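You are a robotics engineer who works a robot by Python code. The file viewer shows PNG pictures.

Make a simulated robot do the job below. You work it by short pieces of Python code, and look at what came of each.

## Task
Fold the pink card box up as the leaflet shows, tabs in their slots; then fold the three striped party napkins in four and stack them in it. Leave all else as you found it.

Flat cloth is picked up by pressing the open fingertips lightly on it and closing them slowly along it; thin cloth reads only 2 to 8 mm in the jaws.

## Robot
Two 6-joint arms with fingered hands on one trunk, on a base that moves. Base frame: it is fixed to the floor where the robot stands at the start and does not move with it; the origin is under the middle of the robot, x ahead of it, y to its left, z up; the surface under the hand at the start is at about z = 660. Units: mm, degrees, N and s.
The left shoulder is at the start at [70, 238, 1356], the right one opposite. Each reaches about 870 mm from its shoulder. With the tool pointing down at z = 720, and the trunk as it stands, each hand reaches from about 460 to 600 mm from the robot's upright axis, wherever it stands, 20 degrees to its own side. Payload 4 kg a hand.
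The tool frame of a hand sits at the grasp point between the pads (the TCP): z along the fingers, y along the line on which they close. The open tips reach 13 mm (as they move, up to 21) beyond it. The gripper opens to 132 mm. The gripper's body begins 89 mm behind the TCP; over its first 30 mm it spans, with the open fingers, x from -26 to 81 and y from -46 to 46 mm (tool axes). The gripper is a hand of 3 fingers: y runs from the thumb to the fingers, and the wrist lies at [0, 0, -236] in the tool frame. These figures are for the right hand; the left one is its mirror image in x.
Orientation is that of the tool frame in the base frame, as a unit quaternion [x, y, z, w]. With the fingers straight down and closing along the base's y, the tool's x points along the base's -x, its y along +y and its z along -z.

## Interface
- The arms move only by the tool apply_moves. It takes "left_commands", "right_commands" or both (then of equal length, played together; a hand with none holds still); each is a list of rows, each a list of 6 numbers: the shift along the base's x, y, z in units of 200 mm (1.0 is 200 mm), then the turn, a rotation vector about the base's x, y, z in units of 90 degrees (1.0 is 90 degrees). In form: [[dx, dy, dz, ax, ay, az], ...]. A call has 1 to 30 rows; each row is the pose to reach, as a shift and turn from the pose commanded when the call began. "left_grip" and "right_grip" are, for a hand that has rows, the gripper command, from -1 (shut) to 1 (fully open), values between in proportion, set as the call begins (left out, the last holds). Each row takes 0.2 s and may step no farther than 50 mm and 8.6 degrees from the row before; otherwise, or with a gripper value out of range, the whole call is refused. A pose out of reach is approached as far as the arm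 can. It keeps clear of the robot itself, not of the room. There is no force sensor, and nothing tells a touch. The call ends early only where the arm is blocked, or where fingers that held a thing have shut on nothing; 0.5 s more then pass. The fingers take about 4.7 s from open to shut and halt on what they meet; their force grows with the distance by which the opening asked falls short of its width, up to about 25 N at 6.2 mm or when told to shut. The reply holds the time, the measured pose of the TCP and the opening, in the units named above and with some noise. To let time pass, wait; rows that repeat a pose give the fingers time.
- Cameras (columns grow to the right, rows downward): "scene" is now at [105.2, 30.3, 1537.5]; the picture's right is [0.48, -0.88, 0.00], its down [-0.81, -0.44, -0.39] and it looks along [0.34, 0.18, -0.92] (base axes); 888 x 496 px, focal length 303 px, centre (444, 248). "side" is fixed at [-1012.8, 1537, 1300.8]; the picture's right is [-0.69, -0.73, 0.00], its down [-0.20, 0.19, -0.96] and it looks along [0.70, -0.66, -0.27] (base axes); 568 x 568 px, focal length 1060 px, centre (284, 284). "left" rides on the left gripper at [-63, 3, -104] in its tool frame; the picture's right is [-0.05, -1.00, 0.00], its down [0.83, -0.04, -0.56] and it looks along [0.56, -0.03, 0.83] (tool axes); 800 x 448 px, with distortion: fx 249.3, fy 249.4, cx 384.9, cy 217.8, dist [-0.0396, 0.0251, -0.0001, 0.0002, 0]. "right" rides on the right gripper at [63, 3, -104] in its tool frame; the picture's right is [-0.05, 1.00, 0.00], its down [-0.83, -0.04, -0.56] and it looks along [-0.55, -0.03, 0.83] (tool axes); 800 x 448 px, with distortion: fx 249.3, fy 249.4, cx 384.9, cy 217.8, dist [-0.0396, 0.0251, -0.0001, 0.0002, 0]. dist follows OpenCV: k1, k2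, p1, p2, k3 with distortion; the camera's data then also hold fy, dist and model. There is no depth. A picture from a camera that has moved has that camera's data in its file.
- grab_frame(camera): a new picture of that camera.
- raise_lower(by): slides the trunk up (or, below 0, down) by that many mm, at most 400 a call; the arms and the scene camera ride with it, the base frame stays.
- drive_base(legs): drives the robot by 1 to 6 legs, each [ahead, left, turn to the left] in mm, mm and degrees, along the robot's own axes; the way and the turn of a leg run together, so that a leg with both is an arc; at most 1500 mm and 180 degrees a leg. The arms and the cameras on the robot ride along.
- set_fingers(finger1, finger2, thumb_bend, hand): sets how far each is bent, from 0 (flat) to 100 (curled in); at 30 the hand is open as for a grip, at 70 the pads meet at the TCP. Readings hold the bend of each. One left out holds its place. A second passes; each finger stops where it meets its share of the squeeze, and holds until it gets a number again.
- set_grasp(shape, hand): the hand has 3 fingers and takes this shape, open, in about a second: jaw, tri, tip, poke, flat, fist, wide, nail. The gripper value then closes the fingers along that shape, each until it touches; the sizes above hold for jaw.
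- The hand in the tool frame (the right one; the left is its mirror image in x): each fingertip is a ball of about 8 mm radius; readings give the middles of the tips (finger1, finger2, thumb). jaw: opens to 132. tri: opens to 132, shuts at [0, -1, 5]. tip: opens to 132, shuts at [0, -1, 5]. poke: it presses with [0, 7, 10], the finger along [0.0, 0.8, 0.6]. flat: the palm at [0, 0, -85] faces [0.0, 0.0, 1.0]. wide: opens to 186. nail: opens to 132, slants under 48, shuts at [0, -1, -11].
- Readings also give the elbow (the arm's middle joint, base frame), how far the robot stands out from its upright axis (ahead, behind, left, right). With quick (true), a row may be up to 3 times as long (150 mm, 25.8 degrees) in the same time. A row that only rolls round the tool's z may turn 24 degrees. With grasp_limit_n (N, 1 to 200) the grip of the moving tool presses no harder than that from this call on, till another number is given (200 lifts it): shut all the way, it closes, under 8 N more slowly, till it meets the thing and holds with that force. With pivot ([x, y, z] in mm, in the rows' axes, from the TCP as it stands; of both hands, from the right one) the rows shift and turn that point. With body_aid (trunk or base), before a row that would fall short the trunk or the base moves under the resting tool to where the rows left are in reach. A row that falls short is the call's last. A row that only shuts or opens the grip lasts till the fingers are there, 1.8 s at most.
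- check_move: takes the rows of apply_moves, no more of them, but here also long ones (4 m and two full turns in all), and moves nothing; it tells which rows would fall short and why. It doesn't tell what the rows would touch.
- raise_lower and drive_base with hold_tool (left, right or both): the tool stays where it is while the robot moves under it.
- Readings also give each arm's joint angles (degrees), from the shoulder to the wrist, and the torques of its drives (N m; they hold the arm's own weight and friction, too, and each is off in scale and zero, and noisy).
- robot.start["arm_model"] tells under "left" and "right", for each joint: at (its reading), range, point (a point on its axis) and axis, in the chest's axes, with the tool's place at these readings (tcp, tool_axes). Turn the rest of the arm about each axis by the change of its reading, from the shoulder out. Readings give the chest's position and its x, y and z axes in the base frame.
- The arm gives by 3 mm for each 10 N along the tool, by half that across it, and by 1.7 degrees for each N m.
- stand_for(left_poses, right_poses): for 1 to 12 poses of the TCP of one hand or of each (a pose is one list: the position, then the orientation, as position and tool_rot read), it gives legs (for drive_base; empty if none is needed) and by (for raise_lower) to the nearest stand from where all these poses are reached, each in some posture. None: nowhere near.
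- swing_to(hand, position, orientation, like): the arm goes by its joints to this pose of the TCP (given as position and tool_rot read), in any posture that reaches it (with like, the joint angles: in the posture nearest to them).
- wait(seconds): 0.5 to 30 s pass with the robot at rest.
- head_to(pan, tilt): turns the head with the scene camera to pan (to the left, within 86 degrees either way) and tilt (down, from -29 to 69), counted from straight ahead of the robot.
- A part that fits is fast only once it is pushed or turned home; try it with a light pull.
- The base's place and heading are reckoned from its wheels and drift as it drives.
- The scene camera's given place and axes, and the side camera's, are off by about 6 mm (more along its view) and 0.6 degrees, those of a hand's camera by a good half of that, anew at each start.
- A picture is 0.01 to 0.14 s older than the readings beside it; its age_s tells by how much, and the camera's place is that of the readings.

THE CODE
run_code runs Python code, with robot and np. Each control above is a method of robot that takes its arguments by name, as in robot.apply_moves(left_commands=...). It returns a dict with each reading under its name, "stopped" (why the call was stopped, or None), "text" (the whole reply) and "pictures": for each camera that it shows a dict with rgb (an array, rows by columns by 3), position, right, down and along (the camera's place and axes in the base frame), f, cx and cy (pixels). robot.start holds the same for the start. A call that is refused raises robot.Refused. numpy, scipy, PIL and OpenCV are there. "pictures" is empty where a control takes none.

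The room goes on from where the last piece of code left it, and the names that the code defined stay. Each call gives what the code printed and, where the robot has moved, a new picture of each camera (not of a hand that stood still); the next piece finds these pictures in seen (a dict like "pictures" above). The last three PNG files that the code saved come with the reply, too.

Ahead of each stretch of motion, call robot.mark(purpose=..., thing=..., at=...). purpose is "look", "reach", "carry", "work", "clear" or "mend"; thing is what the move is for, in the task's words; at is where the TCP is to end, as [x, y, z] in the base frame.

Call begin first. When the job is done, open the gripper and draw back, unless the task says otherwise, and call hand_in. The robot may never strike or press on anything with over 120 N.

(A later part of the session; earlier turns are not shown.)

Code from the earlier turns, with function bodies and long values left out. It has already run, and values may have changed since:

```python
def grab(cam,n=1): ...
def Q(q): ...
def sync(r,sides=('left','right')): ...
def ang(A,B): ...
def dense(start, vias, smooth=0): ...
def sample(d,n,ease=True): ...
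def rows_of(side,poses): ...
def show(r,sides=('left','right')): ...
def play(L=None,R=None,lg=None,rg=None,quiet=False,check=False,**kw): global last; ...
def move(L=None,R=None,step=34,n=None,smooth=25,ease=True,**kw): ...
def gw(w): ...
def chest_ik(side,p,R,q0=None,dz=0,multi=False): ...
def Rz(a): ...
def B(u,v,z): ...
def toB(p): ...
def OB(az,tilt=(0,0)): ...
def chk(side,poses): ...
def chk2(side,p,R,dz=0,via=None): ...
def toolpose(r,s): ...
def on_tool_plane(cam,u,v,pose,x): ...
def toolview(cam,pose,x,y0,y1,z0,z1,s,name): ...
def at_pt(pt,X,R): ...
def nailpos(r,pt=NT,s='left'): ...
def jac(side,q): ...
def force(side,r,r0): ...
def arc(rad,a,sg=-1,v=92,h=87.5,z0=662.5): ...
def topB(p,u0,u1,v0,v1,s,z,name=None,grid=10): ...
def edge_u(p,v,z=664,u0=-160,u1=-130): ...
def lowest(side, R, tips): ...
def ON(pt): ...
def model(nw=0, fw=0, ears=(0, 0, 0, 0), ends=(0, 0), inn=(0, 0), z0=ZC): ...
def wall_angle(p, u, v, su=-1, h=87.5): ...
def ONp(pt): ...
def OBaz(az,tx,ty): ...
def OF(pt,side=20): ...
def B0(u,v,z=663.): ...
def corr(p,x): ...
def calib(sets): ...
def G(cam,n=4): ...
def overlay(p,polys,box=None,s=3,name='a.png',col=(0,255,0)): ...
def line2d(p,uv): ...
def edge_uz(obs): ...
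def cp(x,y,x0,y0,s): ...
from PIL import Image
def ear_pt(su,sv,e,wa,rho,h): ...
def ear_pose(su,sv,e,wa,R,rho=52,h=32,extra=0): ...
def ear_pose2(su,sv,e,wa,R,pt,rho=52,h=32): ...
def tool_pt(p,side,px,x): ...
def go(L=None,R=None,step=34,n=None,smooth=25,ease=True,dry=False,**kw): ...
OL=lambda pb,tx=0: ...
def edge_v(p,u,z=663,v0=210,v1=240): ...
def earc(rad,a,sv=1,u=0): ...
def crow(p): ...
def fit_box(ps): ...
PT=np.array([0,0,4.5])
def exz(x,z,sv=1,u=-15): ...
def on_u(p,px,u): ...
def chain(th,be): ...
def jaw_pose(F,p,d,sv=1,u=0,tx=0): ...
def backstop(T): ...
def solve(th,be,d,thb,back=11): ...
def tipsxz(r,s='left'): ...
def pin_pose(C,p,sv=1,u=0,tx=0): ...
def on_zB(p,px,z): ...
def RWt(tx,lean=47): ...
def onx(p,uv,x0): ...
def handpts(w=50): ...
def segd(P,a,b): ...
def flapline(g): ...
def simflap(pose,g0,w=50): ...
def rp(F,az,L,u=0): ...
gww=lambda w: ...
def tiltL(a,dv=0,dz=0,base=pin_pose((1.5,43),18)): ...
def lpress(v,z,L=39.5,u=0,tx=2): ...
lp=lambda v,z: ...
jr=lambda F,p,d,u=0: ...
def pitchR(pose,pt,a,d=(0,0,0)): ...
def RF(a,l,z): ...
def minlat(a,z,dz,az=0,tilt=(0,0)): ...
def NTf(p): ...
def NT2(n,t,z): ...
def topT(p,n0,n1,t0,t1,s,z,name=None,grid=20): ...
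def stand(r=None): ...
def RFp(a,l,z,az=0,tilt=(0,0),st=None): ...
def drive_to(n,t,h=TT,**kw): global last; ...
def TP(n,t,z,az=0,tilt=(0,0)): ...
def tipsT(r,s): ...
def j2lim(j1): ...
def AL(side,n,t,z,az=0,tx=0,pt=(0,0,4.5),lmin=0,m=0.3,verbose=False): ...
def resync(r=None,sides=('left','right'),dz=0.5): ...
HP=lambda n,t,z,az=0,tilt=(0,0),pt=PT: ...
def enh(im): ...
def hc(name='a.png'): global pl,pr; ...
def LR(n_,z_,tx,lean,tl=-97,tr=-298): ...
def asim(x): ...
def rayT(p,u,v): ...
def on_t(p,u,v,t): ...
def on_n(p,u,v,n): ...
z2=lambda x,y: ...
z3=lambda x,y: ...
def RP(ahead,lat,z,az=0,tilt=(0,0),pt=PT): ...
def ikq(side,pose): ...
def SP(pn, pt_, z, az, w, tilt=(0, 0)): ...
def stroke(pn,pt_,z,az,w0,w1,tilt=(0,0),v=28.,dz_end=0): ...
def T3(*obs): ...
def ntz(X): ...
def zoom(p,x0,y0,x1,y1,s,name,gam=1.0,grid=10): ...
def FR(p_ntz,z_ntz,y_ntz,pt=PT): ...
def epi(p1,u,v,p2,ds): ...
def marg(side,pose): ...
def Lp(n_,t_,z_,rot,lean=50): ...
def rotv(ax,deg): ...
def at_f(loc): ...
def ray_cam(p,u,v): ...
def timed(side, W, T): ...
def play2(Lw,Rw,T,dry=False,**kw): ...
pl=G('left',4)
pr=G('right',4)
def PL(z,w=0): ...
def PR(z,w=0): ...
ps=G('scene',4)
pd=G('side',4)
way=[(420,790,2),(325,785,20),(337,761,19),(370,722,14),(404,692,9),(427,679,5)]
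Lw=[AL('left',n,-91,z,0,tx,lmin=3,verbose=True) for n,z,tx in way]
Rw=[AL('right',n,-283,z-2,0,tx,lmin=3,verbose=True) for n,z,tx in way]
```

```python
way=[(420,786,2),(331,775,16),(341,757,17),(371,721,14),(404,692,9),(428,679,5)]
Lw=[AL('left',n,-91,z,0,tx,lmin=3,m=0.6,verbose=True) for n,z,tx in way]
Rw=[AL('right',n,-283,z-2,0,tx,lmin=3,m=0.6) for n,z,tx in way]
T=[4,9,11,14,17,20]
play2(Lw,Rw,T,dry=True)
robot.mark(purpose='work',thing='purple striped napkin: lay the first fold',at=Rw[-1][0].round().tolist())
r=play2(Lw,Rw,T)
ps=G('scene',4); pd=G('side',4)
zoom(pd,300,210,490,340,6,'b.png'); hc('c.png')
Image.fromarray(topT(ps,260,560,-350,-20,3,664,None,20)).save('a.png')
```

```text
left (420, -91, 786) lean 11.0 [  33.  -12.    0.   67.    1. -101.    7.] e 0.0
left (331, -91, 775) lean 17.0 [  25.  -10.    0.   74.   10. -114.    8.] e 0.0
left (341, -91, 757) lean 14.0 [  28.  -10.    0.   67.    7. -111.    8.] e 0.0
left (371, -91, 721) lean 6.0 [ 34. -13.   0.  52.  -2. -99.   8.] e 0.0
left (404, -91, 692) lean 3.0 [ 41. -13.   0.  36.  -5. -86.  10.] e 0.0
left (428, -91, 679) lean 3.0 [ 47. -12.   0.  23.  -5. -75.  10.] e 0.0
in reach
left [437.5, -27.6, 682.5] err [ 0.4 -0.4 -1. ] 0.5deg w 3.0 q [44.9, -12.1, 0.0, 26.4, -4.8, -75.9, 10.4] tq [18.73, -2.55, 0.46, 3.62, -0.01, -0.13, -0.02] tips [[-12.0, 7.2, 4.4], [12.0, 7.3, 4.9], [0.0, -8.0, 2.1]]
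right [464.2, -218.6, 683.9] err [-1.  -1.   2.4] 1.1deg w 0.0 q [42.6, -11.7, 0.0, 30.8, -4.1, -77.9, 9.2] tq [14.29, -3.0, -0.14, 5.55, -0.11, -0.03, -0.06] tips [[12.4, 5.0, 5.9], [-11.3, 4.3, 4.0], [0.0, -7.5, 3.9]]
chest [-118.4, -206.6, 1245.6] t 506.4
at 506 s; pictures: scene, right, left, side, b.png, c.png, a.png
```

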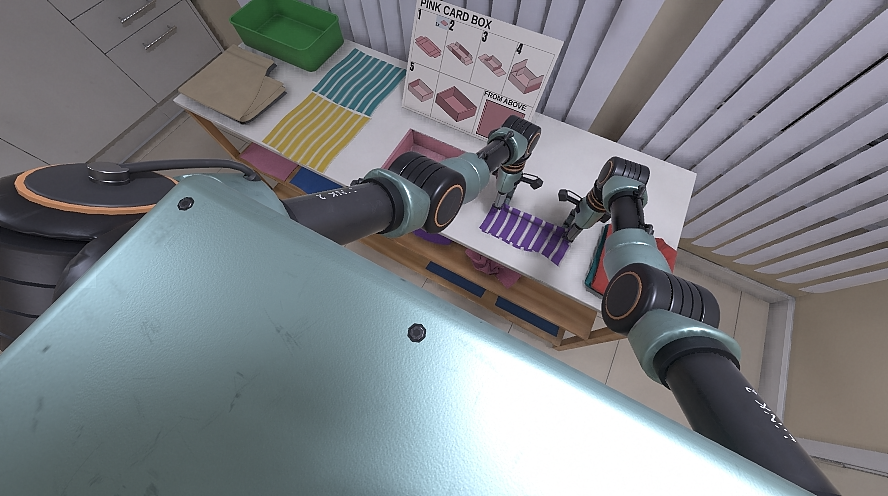

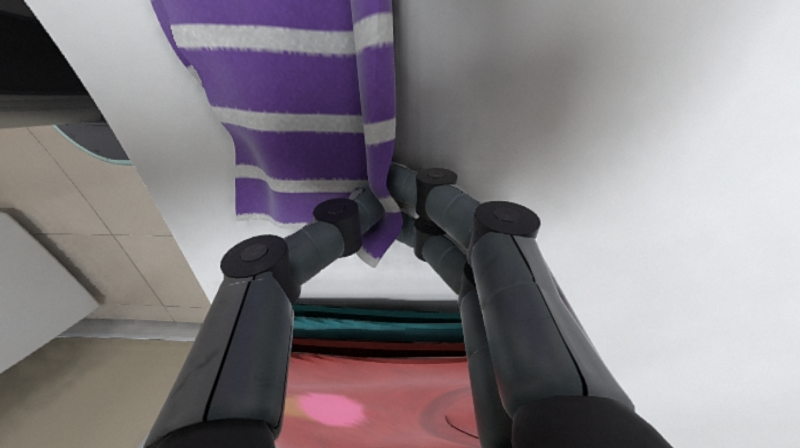

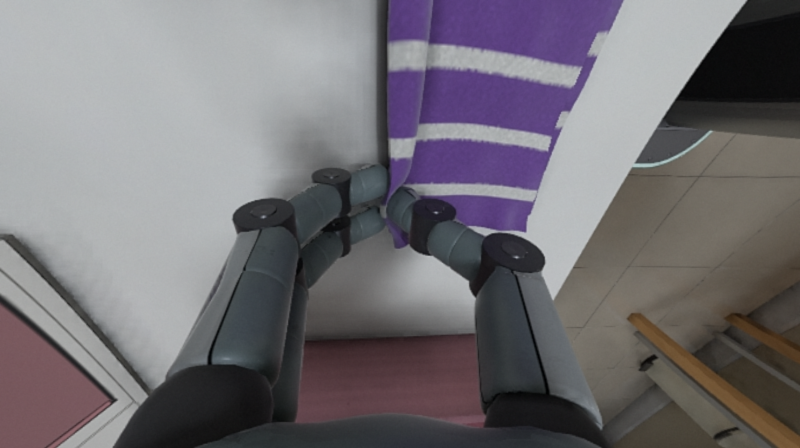

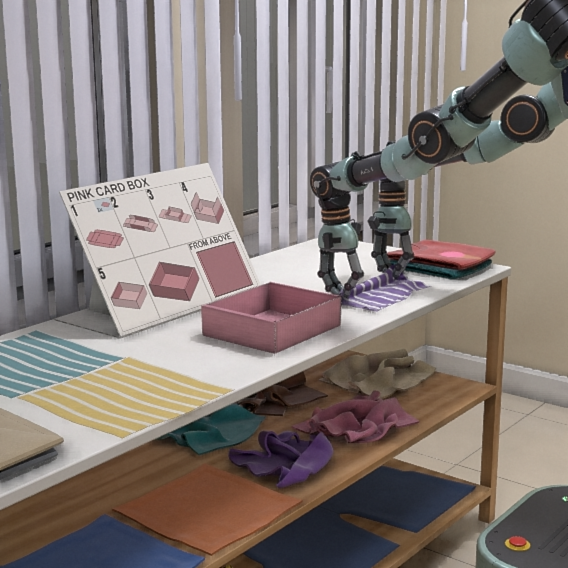

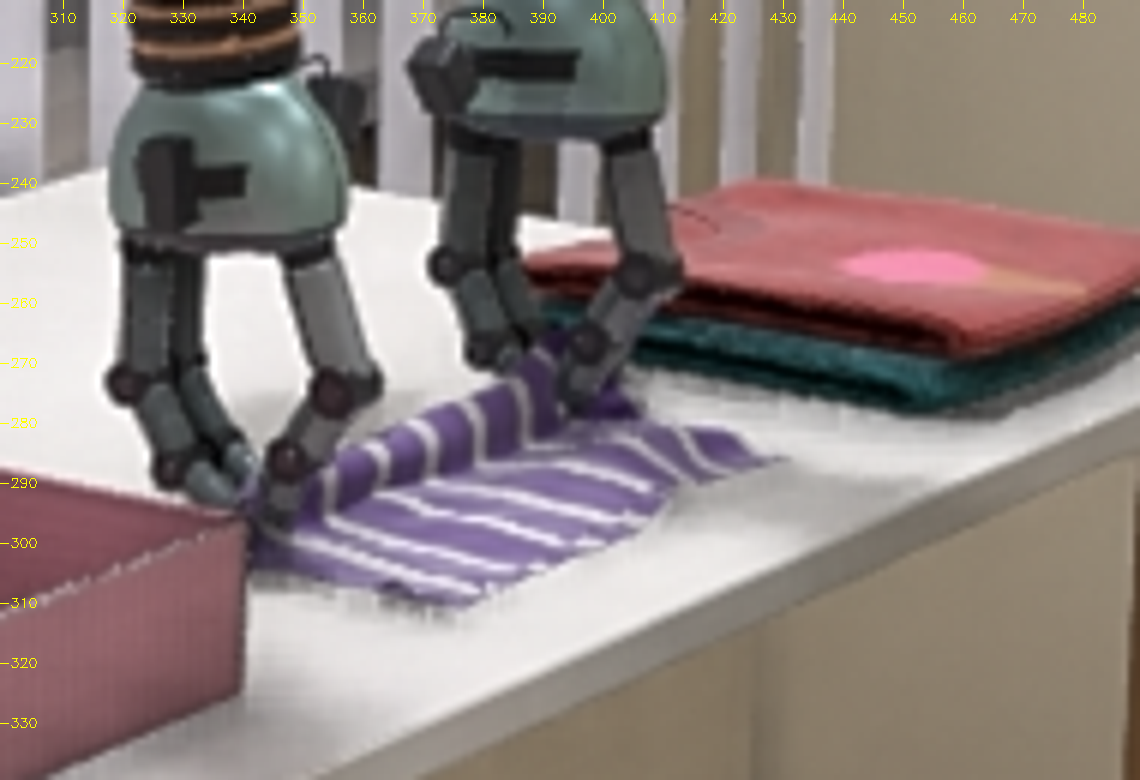

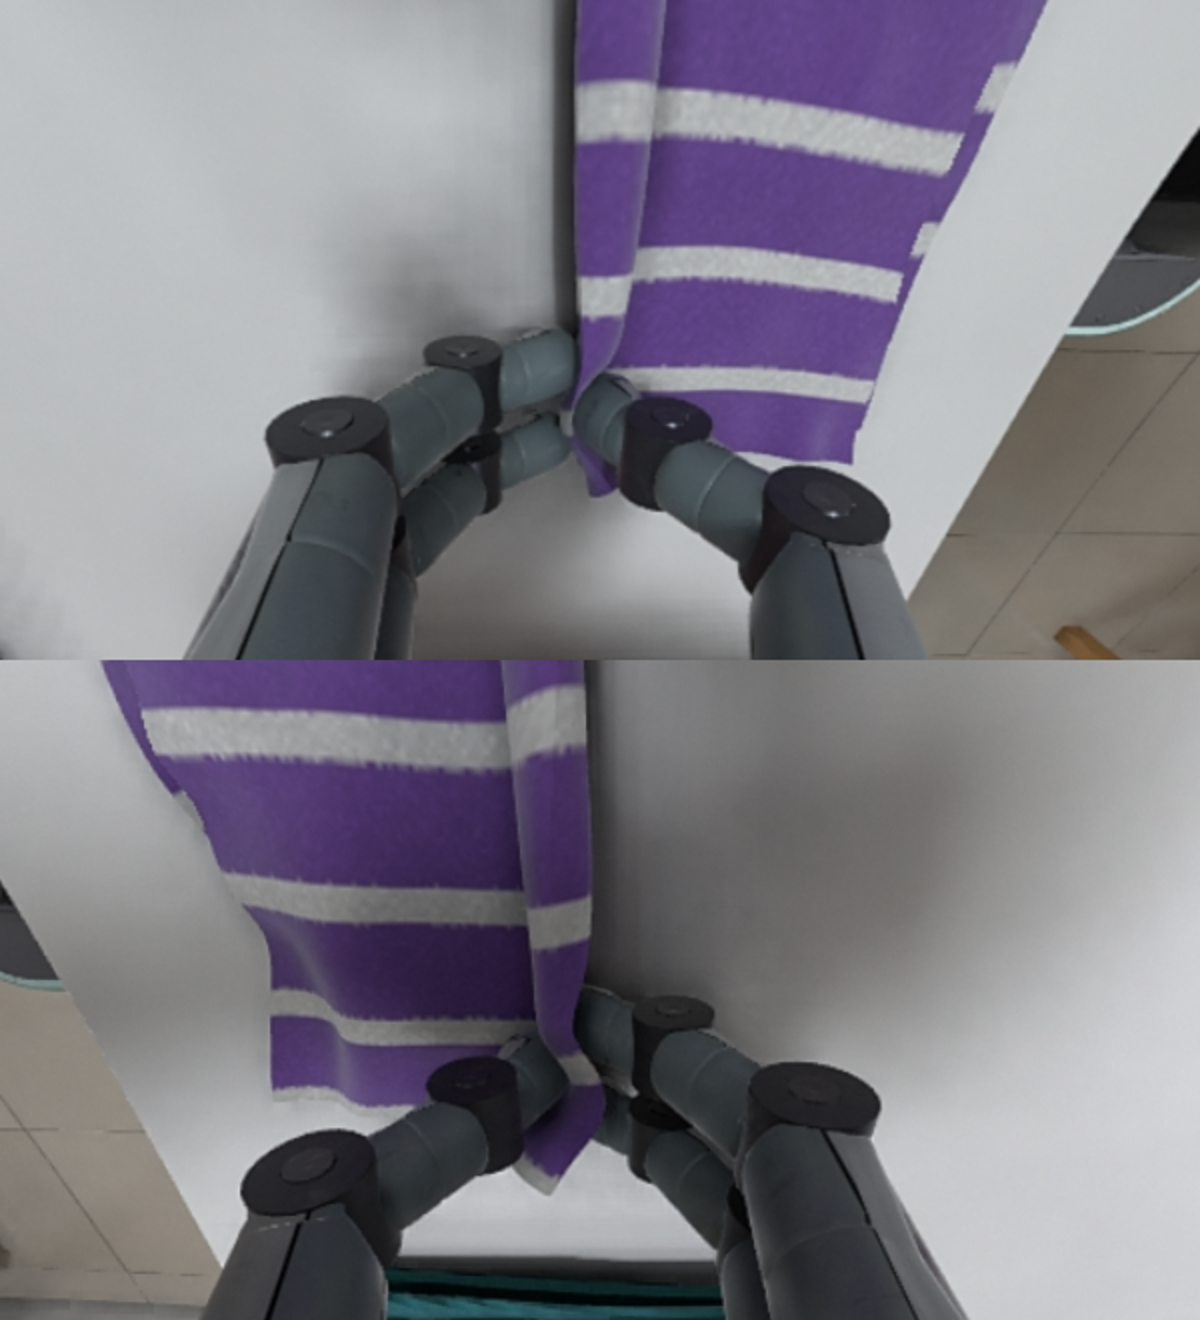

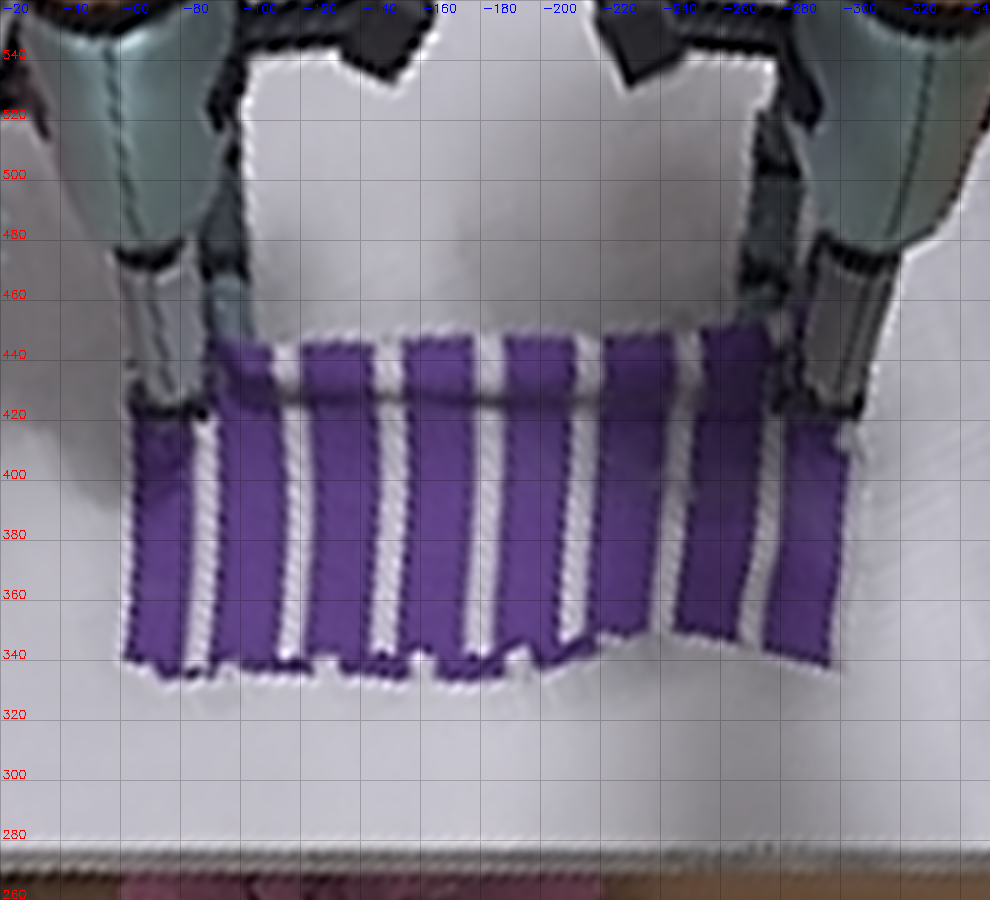

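```python
way=[(437,679,3),(458,680,-4),(470,690,-7),(468,735,-6)]
Lw=[AL('left',n,-91,z,0,tx,lmin=3,m=0.6,verbose=True) for n,z,tx in way]
Rw=[AL('right',n,-283,z-2,0,tx,lmin=3,m=0.6) for n,z,tx in way]
T=[3,8,10,13]
play2(Lw,Rw,T,dry=True)
robot.mark(purpose='clear',thing='purple striped napkin',at=Rw[-1][0].round().tolist())
r=play2(Lw,Rw,T,lg=gw(62),rg=gww(66))
ps=G('scene',4); pd=G('side',4)
zoom(pd,300,210,490,340,6,'b.png'); hc('c.png')
Image.fromarray(topT(ps,260,560,-350,-20,3,664,None,20)).save('a.png')
```

```text
left (437, -91, 679) lean 3.0 [ 47. -12.   0.  23.  -5. -73.  10.] e 0.0
left (458, -91, 680) lean 3.0 [ 42. -12.   0.  32.  -7. -70.  10.] e 0.0
left (470, -91, 690) lean 3.0 [ 40. -13.   0.  36.  -8. -70.  10.] e 0.0
left (468, -91, 735) lean 3.0 [ 38. -14.   0.  49.  -9. -81.   9.] e 0.0
in reach
left [476.0, -22.2, 739.9] err [ 0.2 -0.7  0.4] 0.8deg w 61.8 q [36.5, -13.9, 0.0, 51.2, -8.9, -81.4, 8.8] tq [18.27, -3.11, 0.45, 3.88, 0.14, 0.08, 0.0] tips [[-12.5, 39.7, 5.2], [12.4, 38.2, 5.8], [-0.1, -39.9, 3.9]]
right [503.0, -212.8, 740.6] err [-0.9 -0.9  3.1] 0.9deg w 65.9 q [36.0, -13.3, 0.0, 52.4, -7.9, -82.2, 7.9] tq [13.42, -3.23, -0.2, 5.71, 0.04, 0.18, -0.01] tips [[11.6, 41.1, 5.0], [-11.8, 41.0, 5.2], [0.2, -42.3, 4.8]]
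chest [-118.6, -206.7, 1245.6] t 509.9
at 510 s; pictures: scene, right, left, side, b.png, c.png, a.png
```

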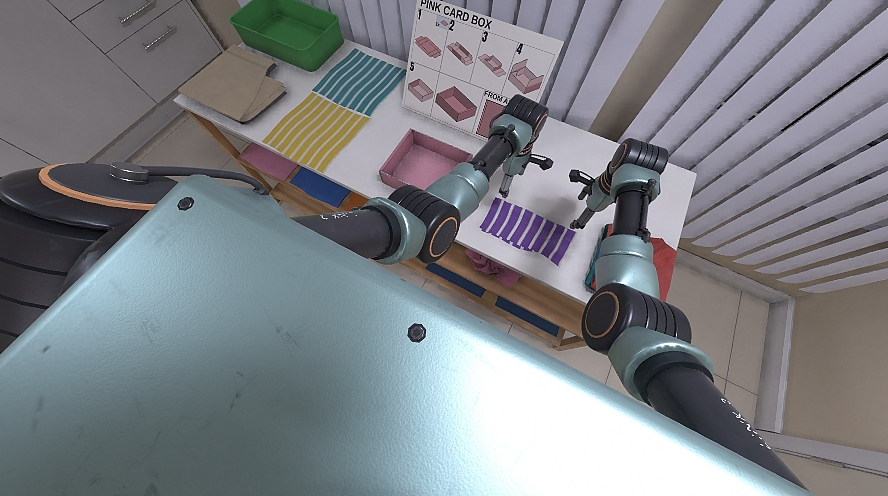

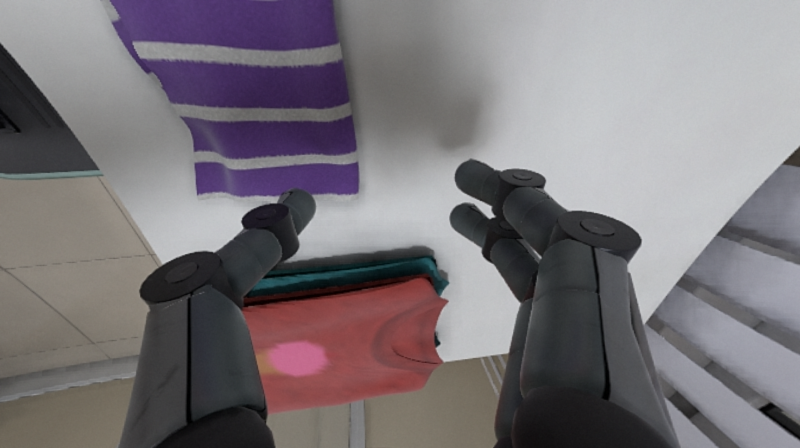

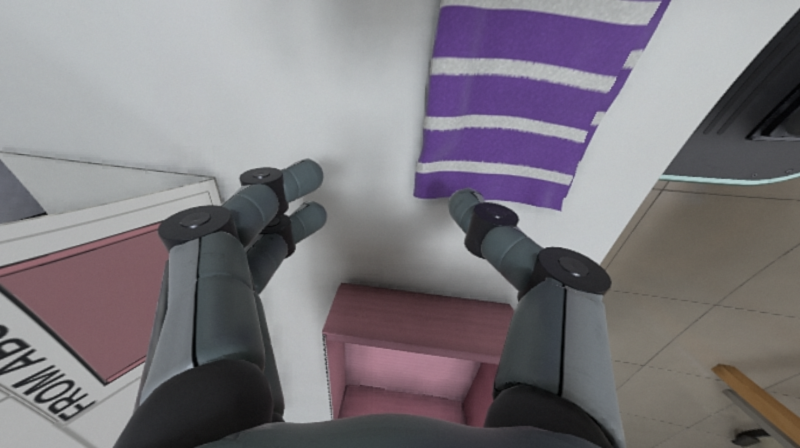

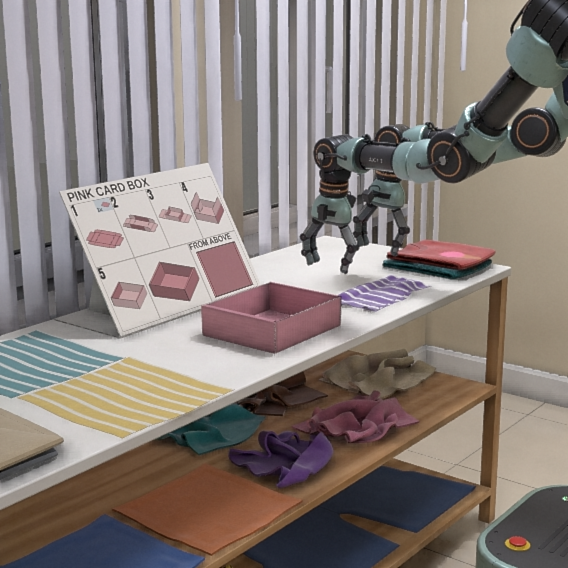

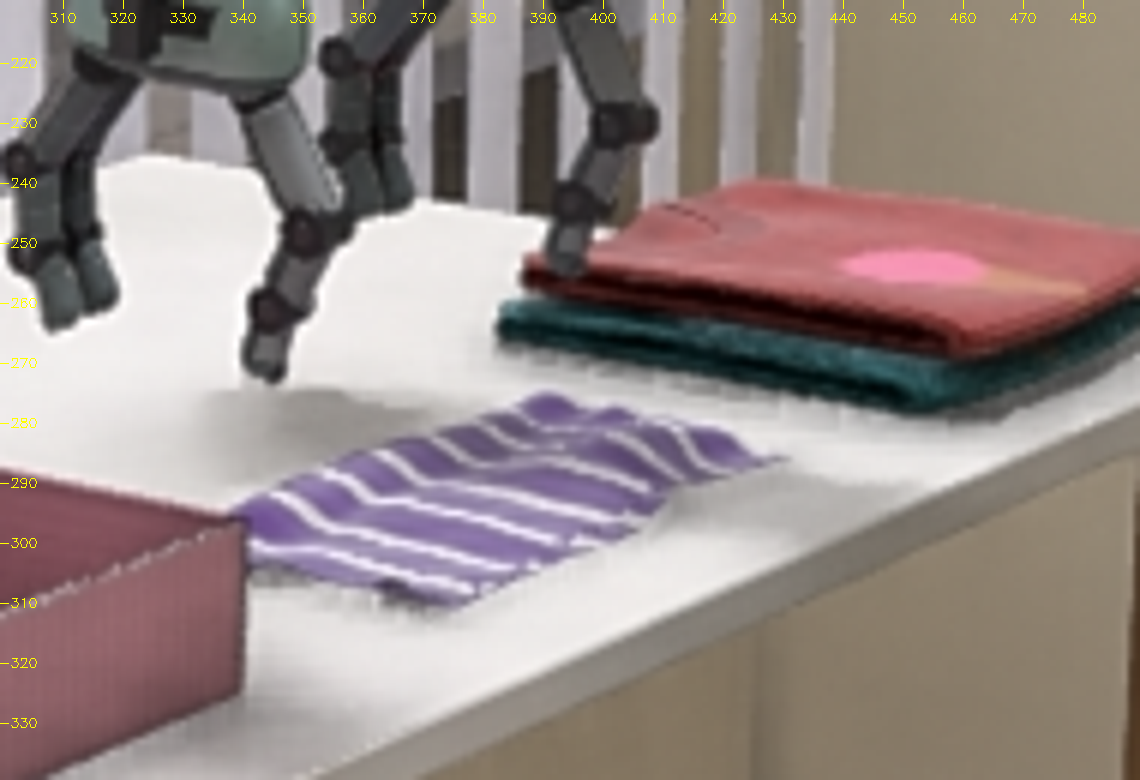

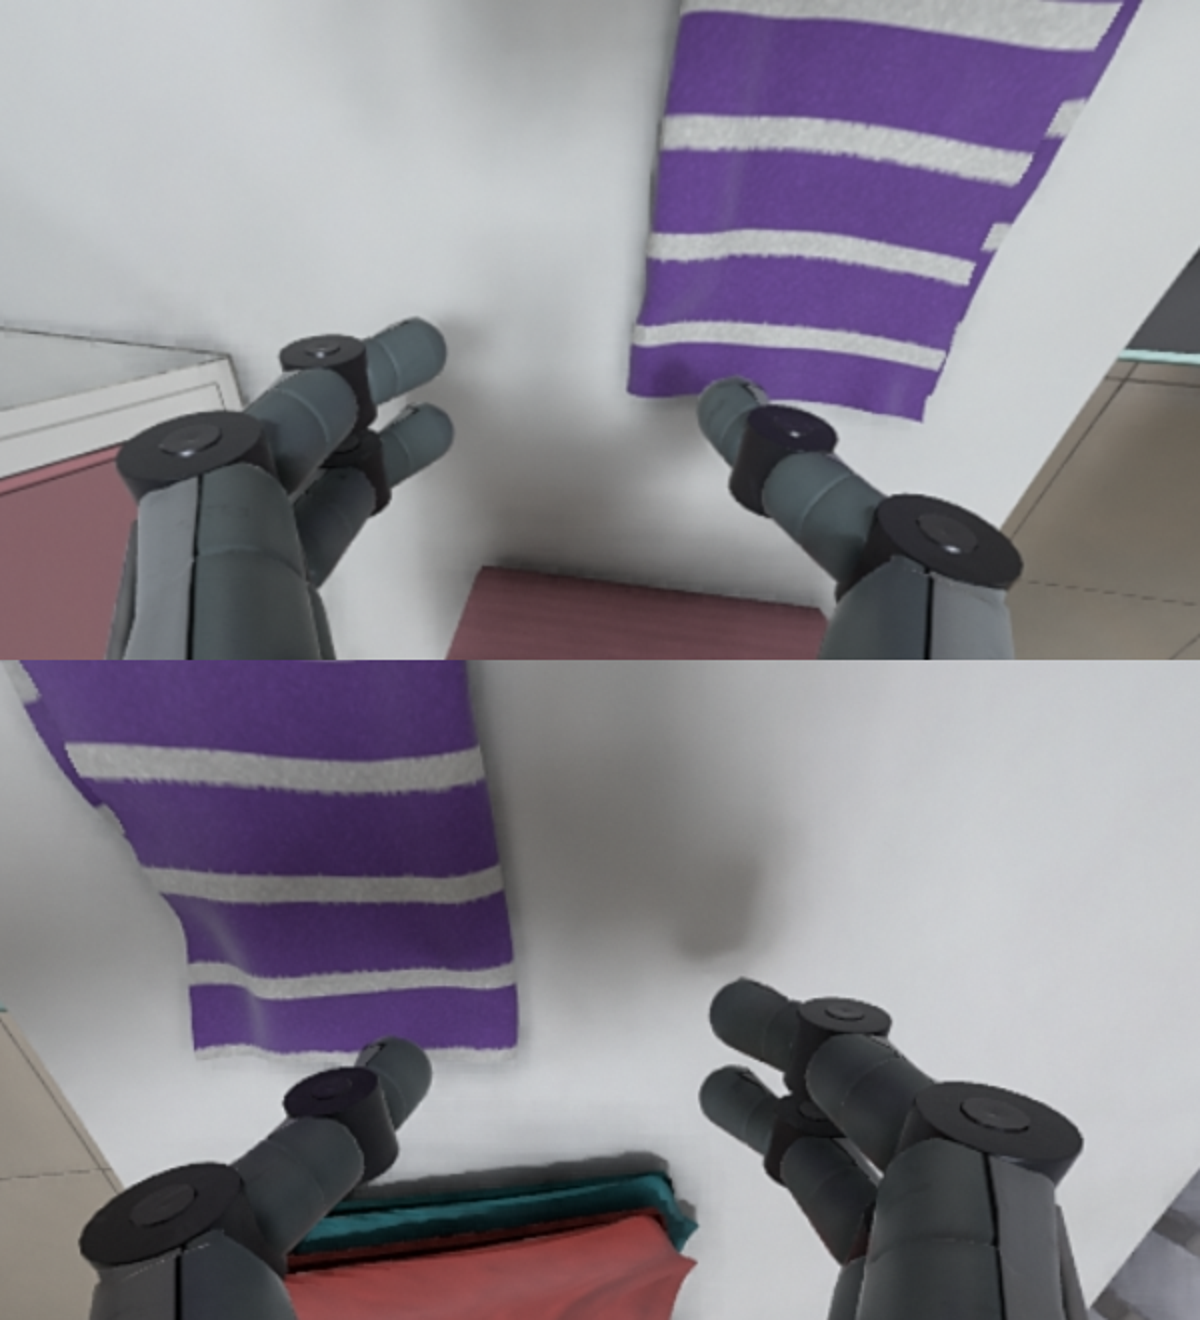

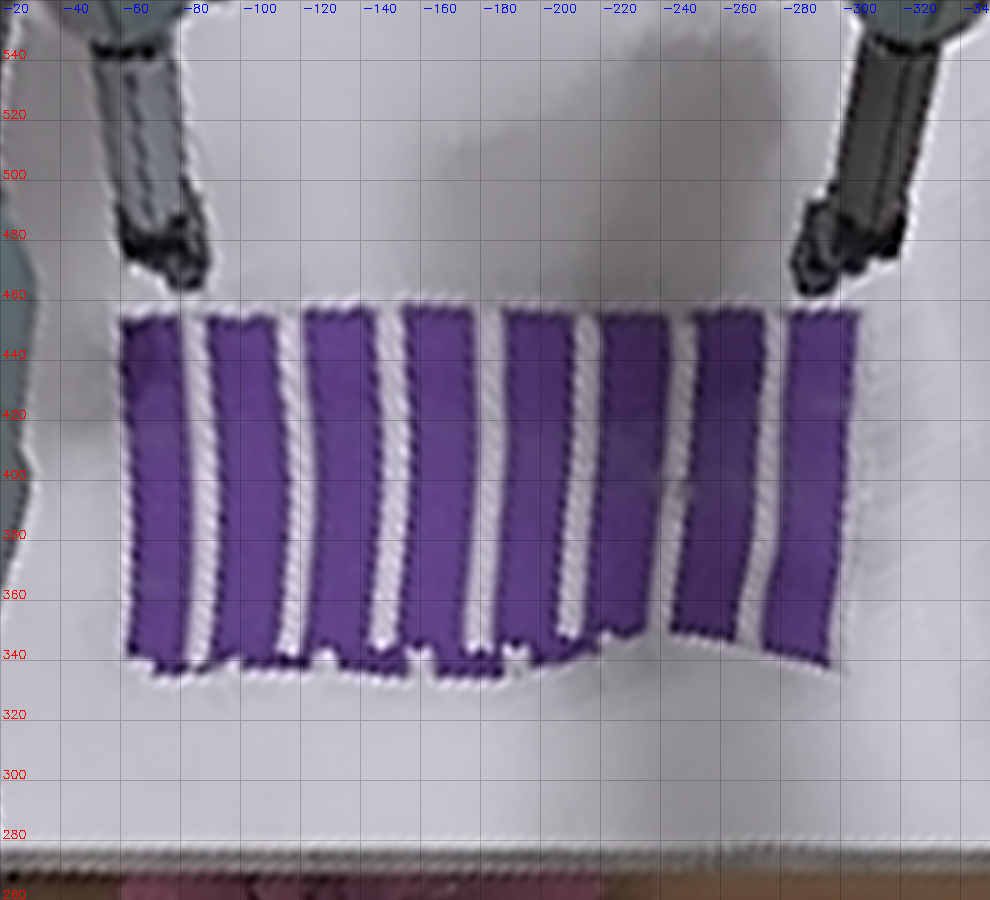

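```python
A=topT(pl,310,490,-200,-30,5,663,None,10); B=topT(pr,310,490,-340,-170,5,663,None,10)
Image.fromarray(np.hstack([A,B])).save('a.png')
Image.fromarray(topT(ps,300,560,20,280,4,722,None,20)).save('b.png')
print(stand(), NTf(stand()[:2]))
print(robot.start['arm_model']['right'] if False else '')
```

```text
[-121.9, -206.4, 8.5] [-150.74383448 -186.37828834]
at 510 s; pictures: a.png, b.png
```

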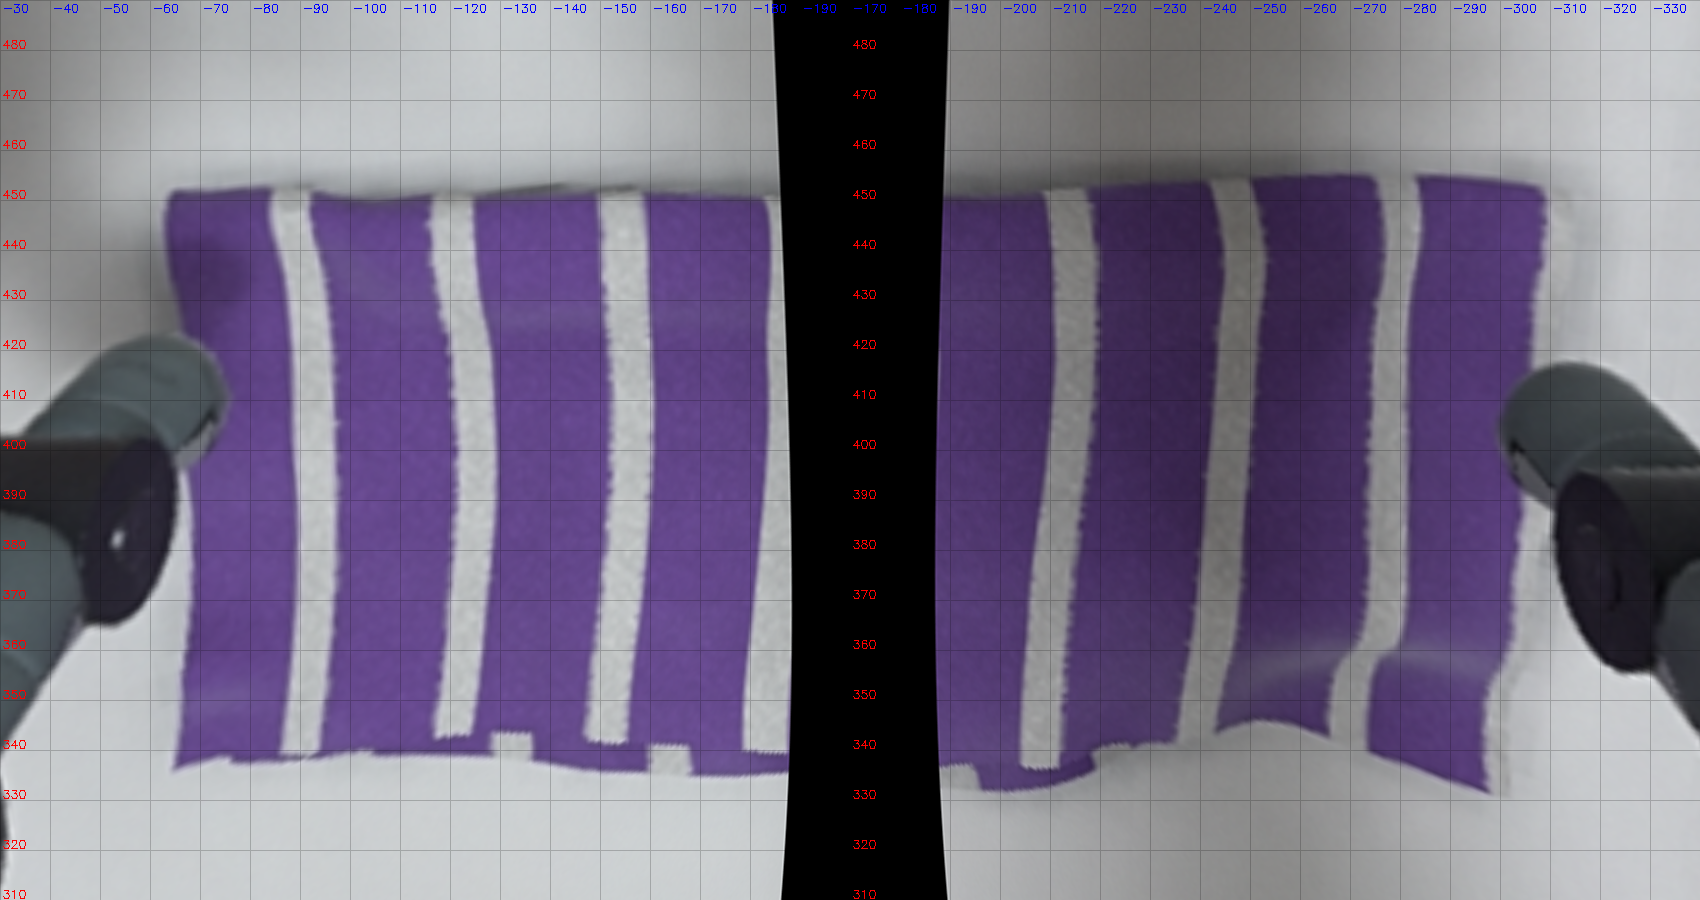

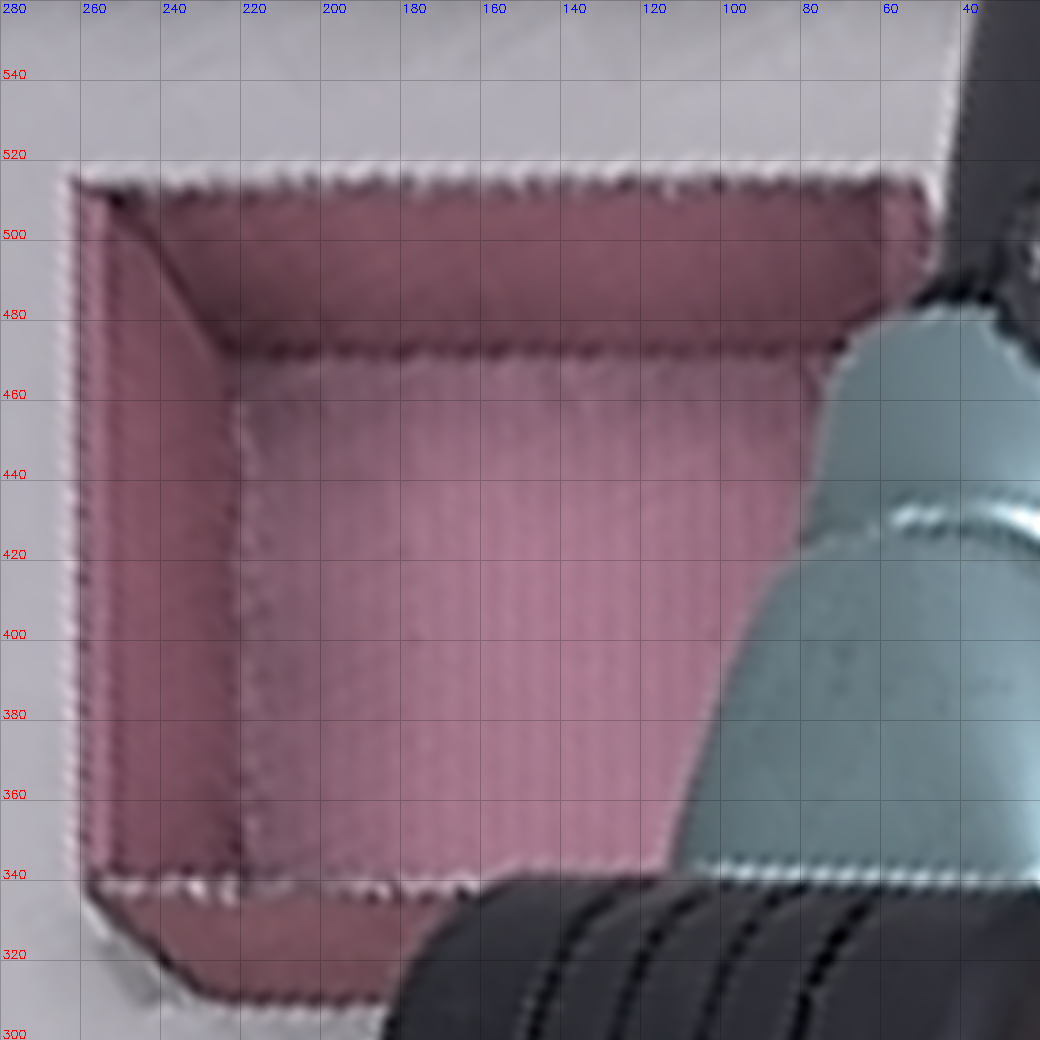

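```python
Lp=RP(580,150,795,0,(0,3)); Rp=RP(570,-150,738,90,(0,0))
print(marg('left',Lp),marg('right',Rp))
for a,l,z,tl in [(570,-150,668,(0,0)),(570,-150,760,(0,0)),(575,-150,850,(-6,-3)),(585,-130,850,(-6,-5)),(585,-130,770,(0,-8)),(585,-215,680,(0,-20)),(585,-240,700,(0,-20))]:
    print(a,l,z,tl,marg('right',RP(a,l,z,90,tl)))
go(L=[Lp],R=[Rp],dry=True)
```

```text
(0.0, 3.5, [33.0, -9.0, 0.0, 70.0, -5.0, -102.0, 4.0]) (0.0, 1.3, [30.0, -11.0, 0.0, 63.0, -9.0, -94.0, -85.0])
570 -150 668 (0, 0) (0.0, 3.7, [33.0, -9.0, 0.0, 46.0, -8.0, -79.0, -84.0])
570 -150 760 (0, 0) (0.0, 0.9, [30.0, -11.0, 0.0, 67.0, -10.0, -98.0, -86.0])
575 -150 850 (-6, -3) (0.0, -0.1, [29.0, -12.0, 0.0, 85.0, -8.0, -108.0, -88.0])
585 -130 850 (-6, -5) (0.0, -0.7, [31.0, -13.0, 0.0, 81.0, -7.0, -106.0, -86.0])
585 -130 770 (0, -8) (0.0, 4.0, [33.0, -9.0, 0.0, 64.0, 0.0, -97.0, -85.0])
585 -215 680 (0, -20) (0.0, 19.9, [37.0, 6.0, 0.0, 40.0, 25.0, -79.0, -99.0])
585 -240 700 (0, -20) (0.0, 22.3, [36.0, 8.0, 0.0, 45.0, 27.0, -83.0, -99.0])
in reach, 14 rows
at 510 s; pictures: scene, side
```

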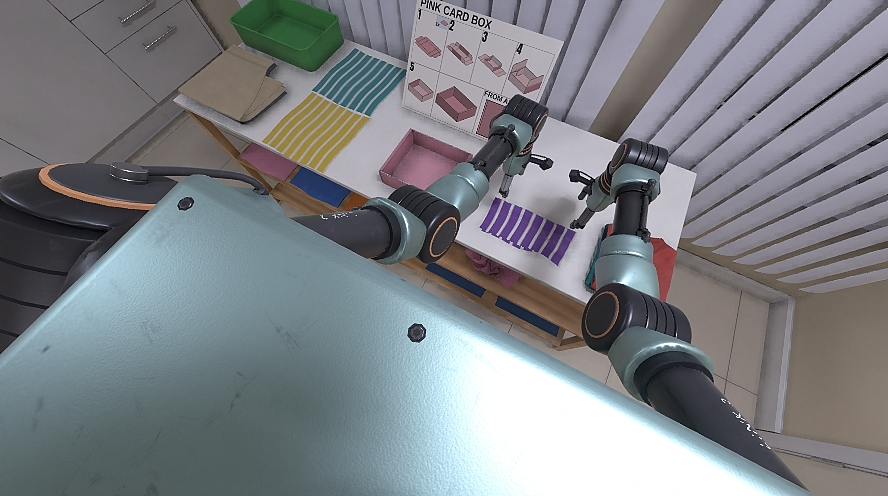

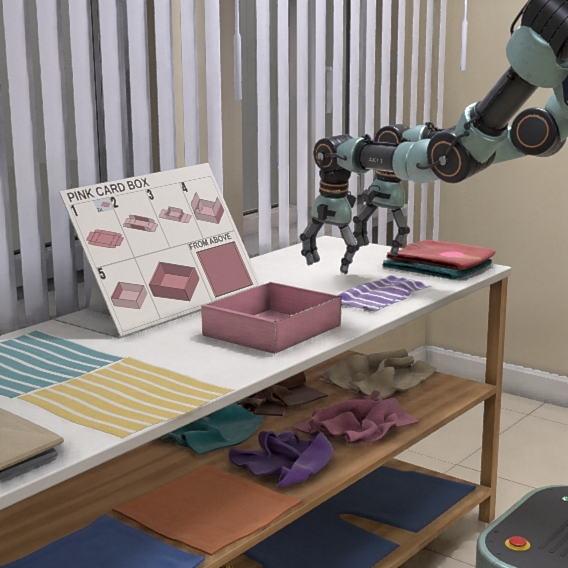

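```python
Lp=RP(580,150,795,0,(0,3)); Rp=RP(570,-155,735,90,(0,0))
robot.mark(purpose='reach',thing='purple striped napkin, middle for the second fold',at=NT2(410,-186,738).round().tolist())
r=go(L=[Lp],R=[Rp],n=12)
r=drive_to(-160,-31); resync()
ps=G('scene',4); pr=G('right',3)
A=topT(ps,310,490,-340,-30,4,663,None,20); B=topT(pr,310,490,-340,-30,4,663,None,20)
Image.fromarray(np.vstack([A,B])).save('a.png'); print(tipsT(r,'right'))
```

```text
left [429.5, 27.3, 799.4] err [-0.  -0.6 -0.1] 0.8deg w 61.8 q [31.8, -9.6, 0.0, 71.3, -5.4, -102.4, 4.3] tq [17.45, -2.53, 0.47, 3.88, 0.07, 0.0, -0.03] tips [[-12.5, 39.7, 5.2], [12.4, 38.2, 5.8], [-0.1, -39.9, 3.9]]
right [464.9, -275.9, 743.1] err [ 0.2 -0.5  3.6] 0.8deg w 65.9 q [30.4, -9.7, 0.0, 63.4, -8.3, -94.7, -85.7] tq [12.76, -2.38, -0.02, 5.58, 0.06, -0.06, -0.01] tips [[11.6, 41.1, 5.0], [-11.8, 41.0, 5.2], [0.2, -42.3, 4.8]]
chest [-118.7, -206.6, 1245.6] t 513.8
leg [-9.1, 155.4, -0.1] now [-156.6  -30.1] 8.7 None
left [397.9, 182.9, 799.2] err [-2.2 -0.6 -0.3] 0.7deg w 61.8 q [31.8, -9.6, 0.0, 71.3, -5.4, -102.4, 4.3] tq [16.93, -2.13, 0.42, 3.92, 0.15, -0.02, -0.02] tips [[-12.5, 39.7, 5.2], [12.4, 38.2, 5.8], [-0.1, -39.9, 3.9]]
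right [432.8, -120.4, 743.3] err [-3.6 -0.7  3.8] 0.8deg w 65.9 q [30.3, -9.7, 0.0, 63.5, -8.3, -94.7, -85.7] tq [12.41, -2.73, -0.03, 5.82, -0.09, -0.01, -0.02] tips [[11.6, 41.1, 5.0], [-11.8, 41.0, 5.2], [0.2, -42.3, 4.8]]
chest [-150.7, -50.0, 1245.6] t 515.7
[[398.8, -141.2, 738.5], [422.2, -141.3, 738.0], [410.4, -224.6, 738.5]]
at 516 s; pictures: scene, right, left, side, a.png
```

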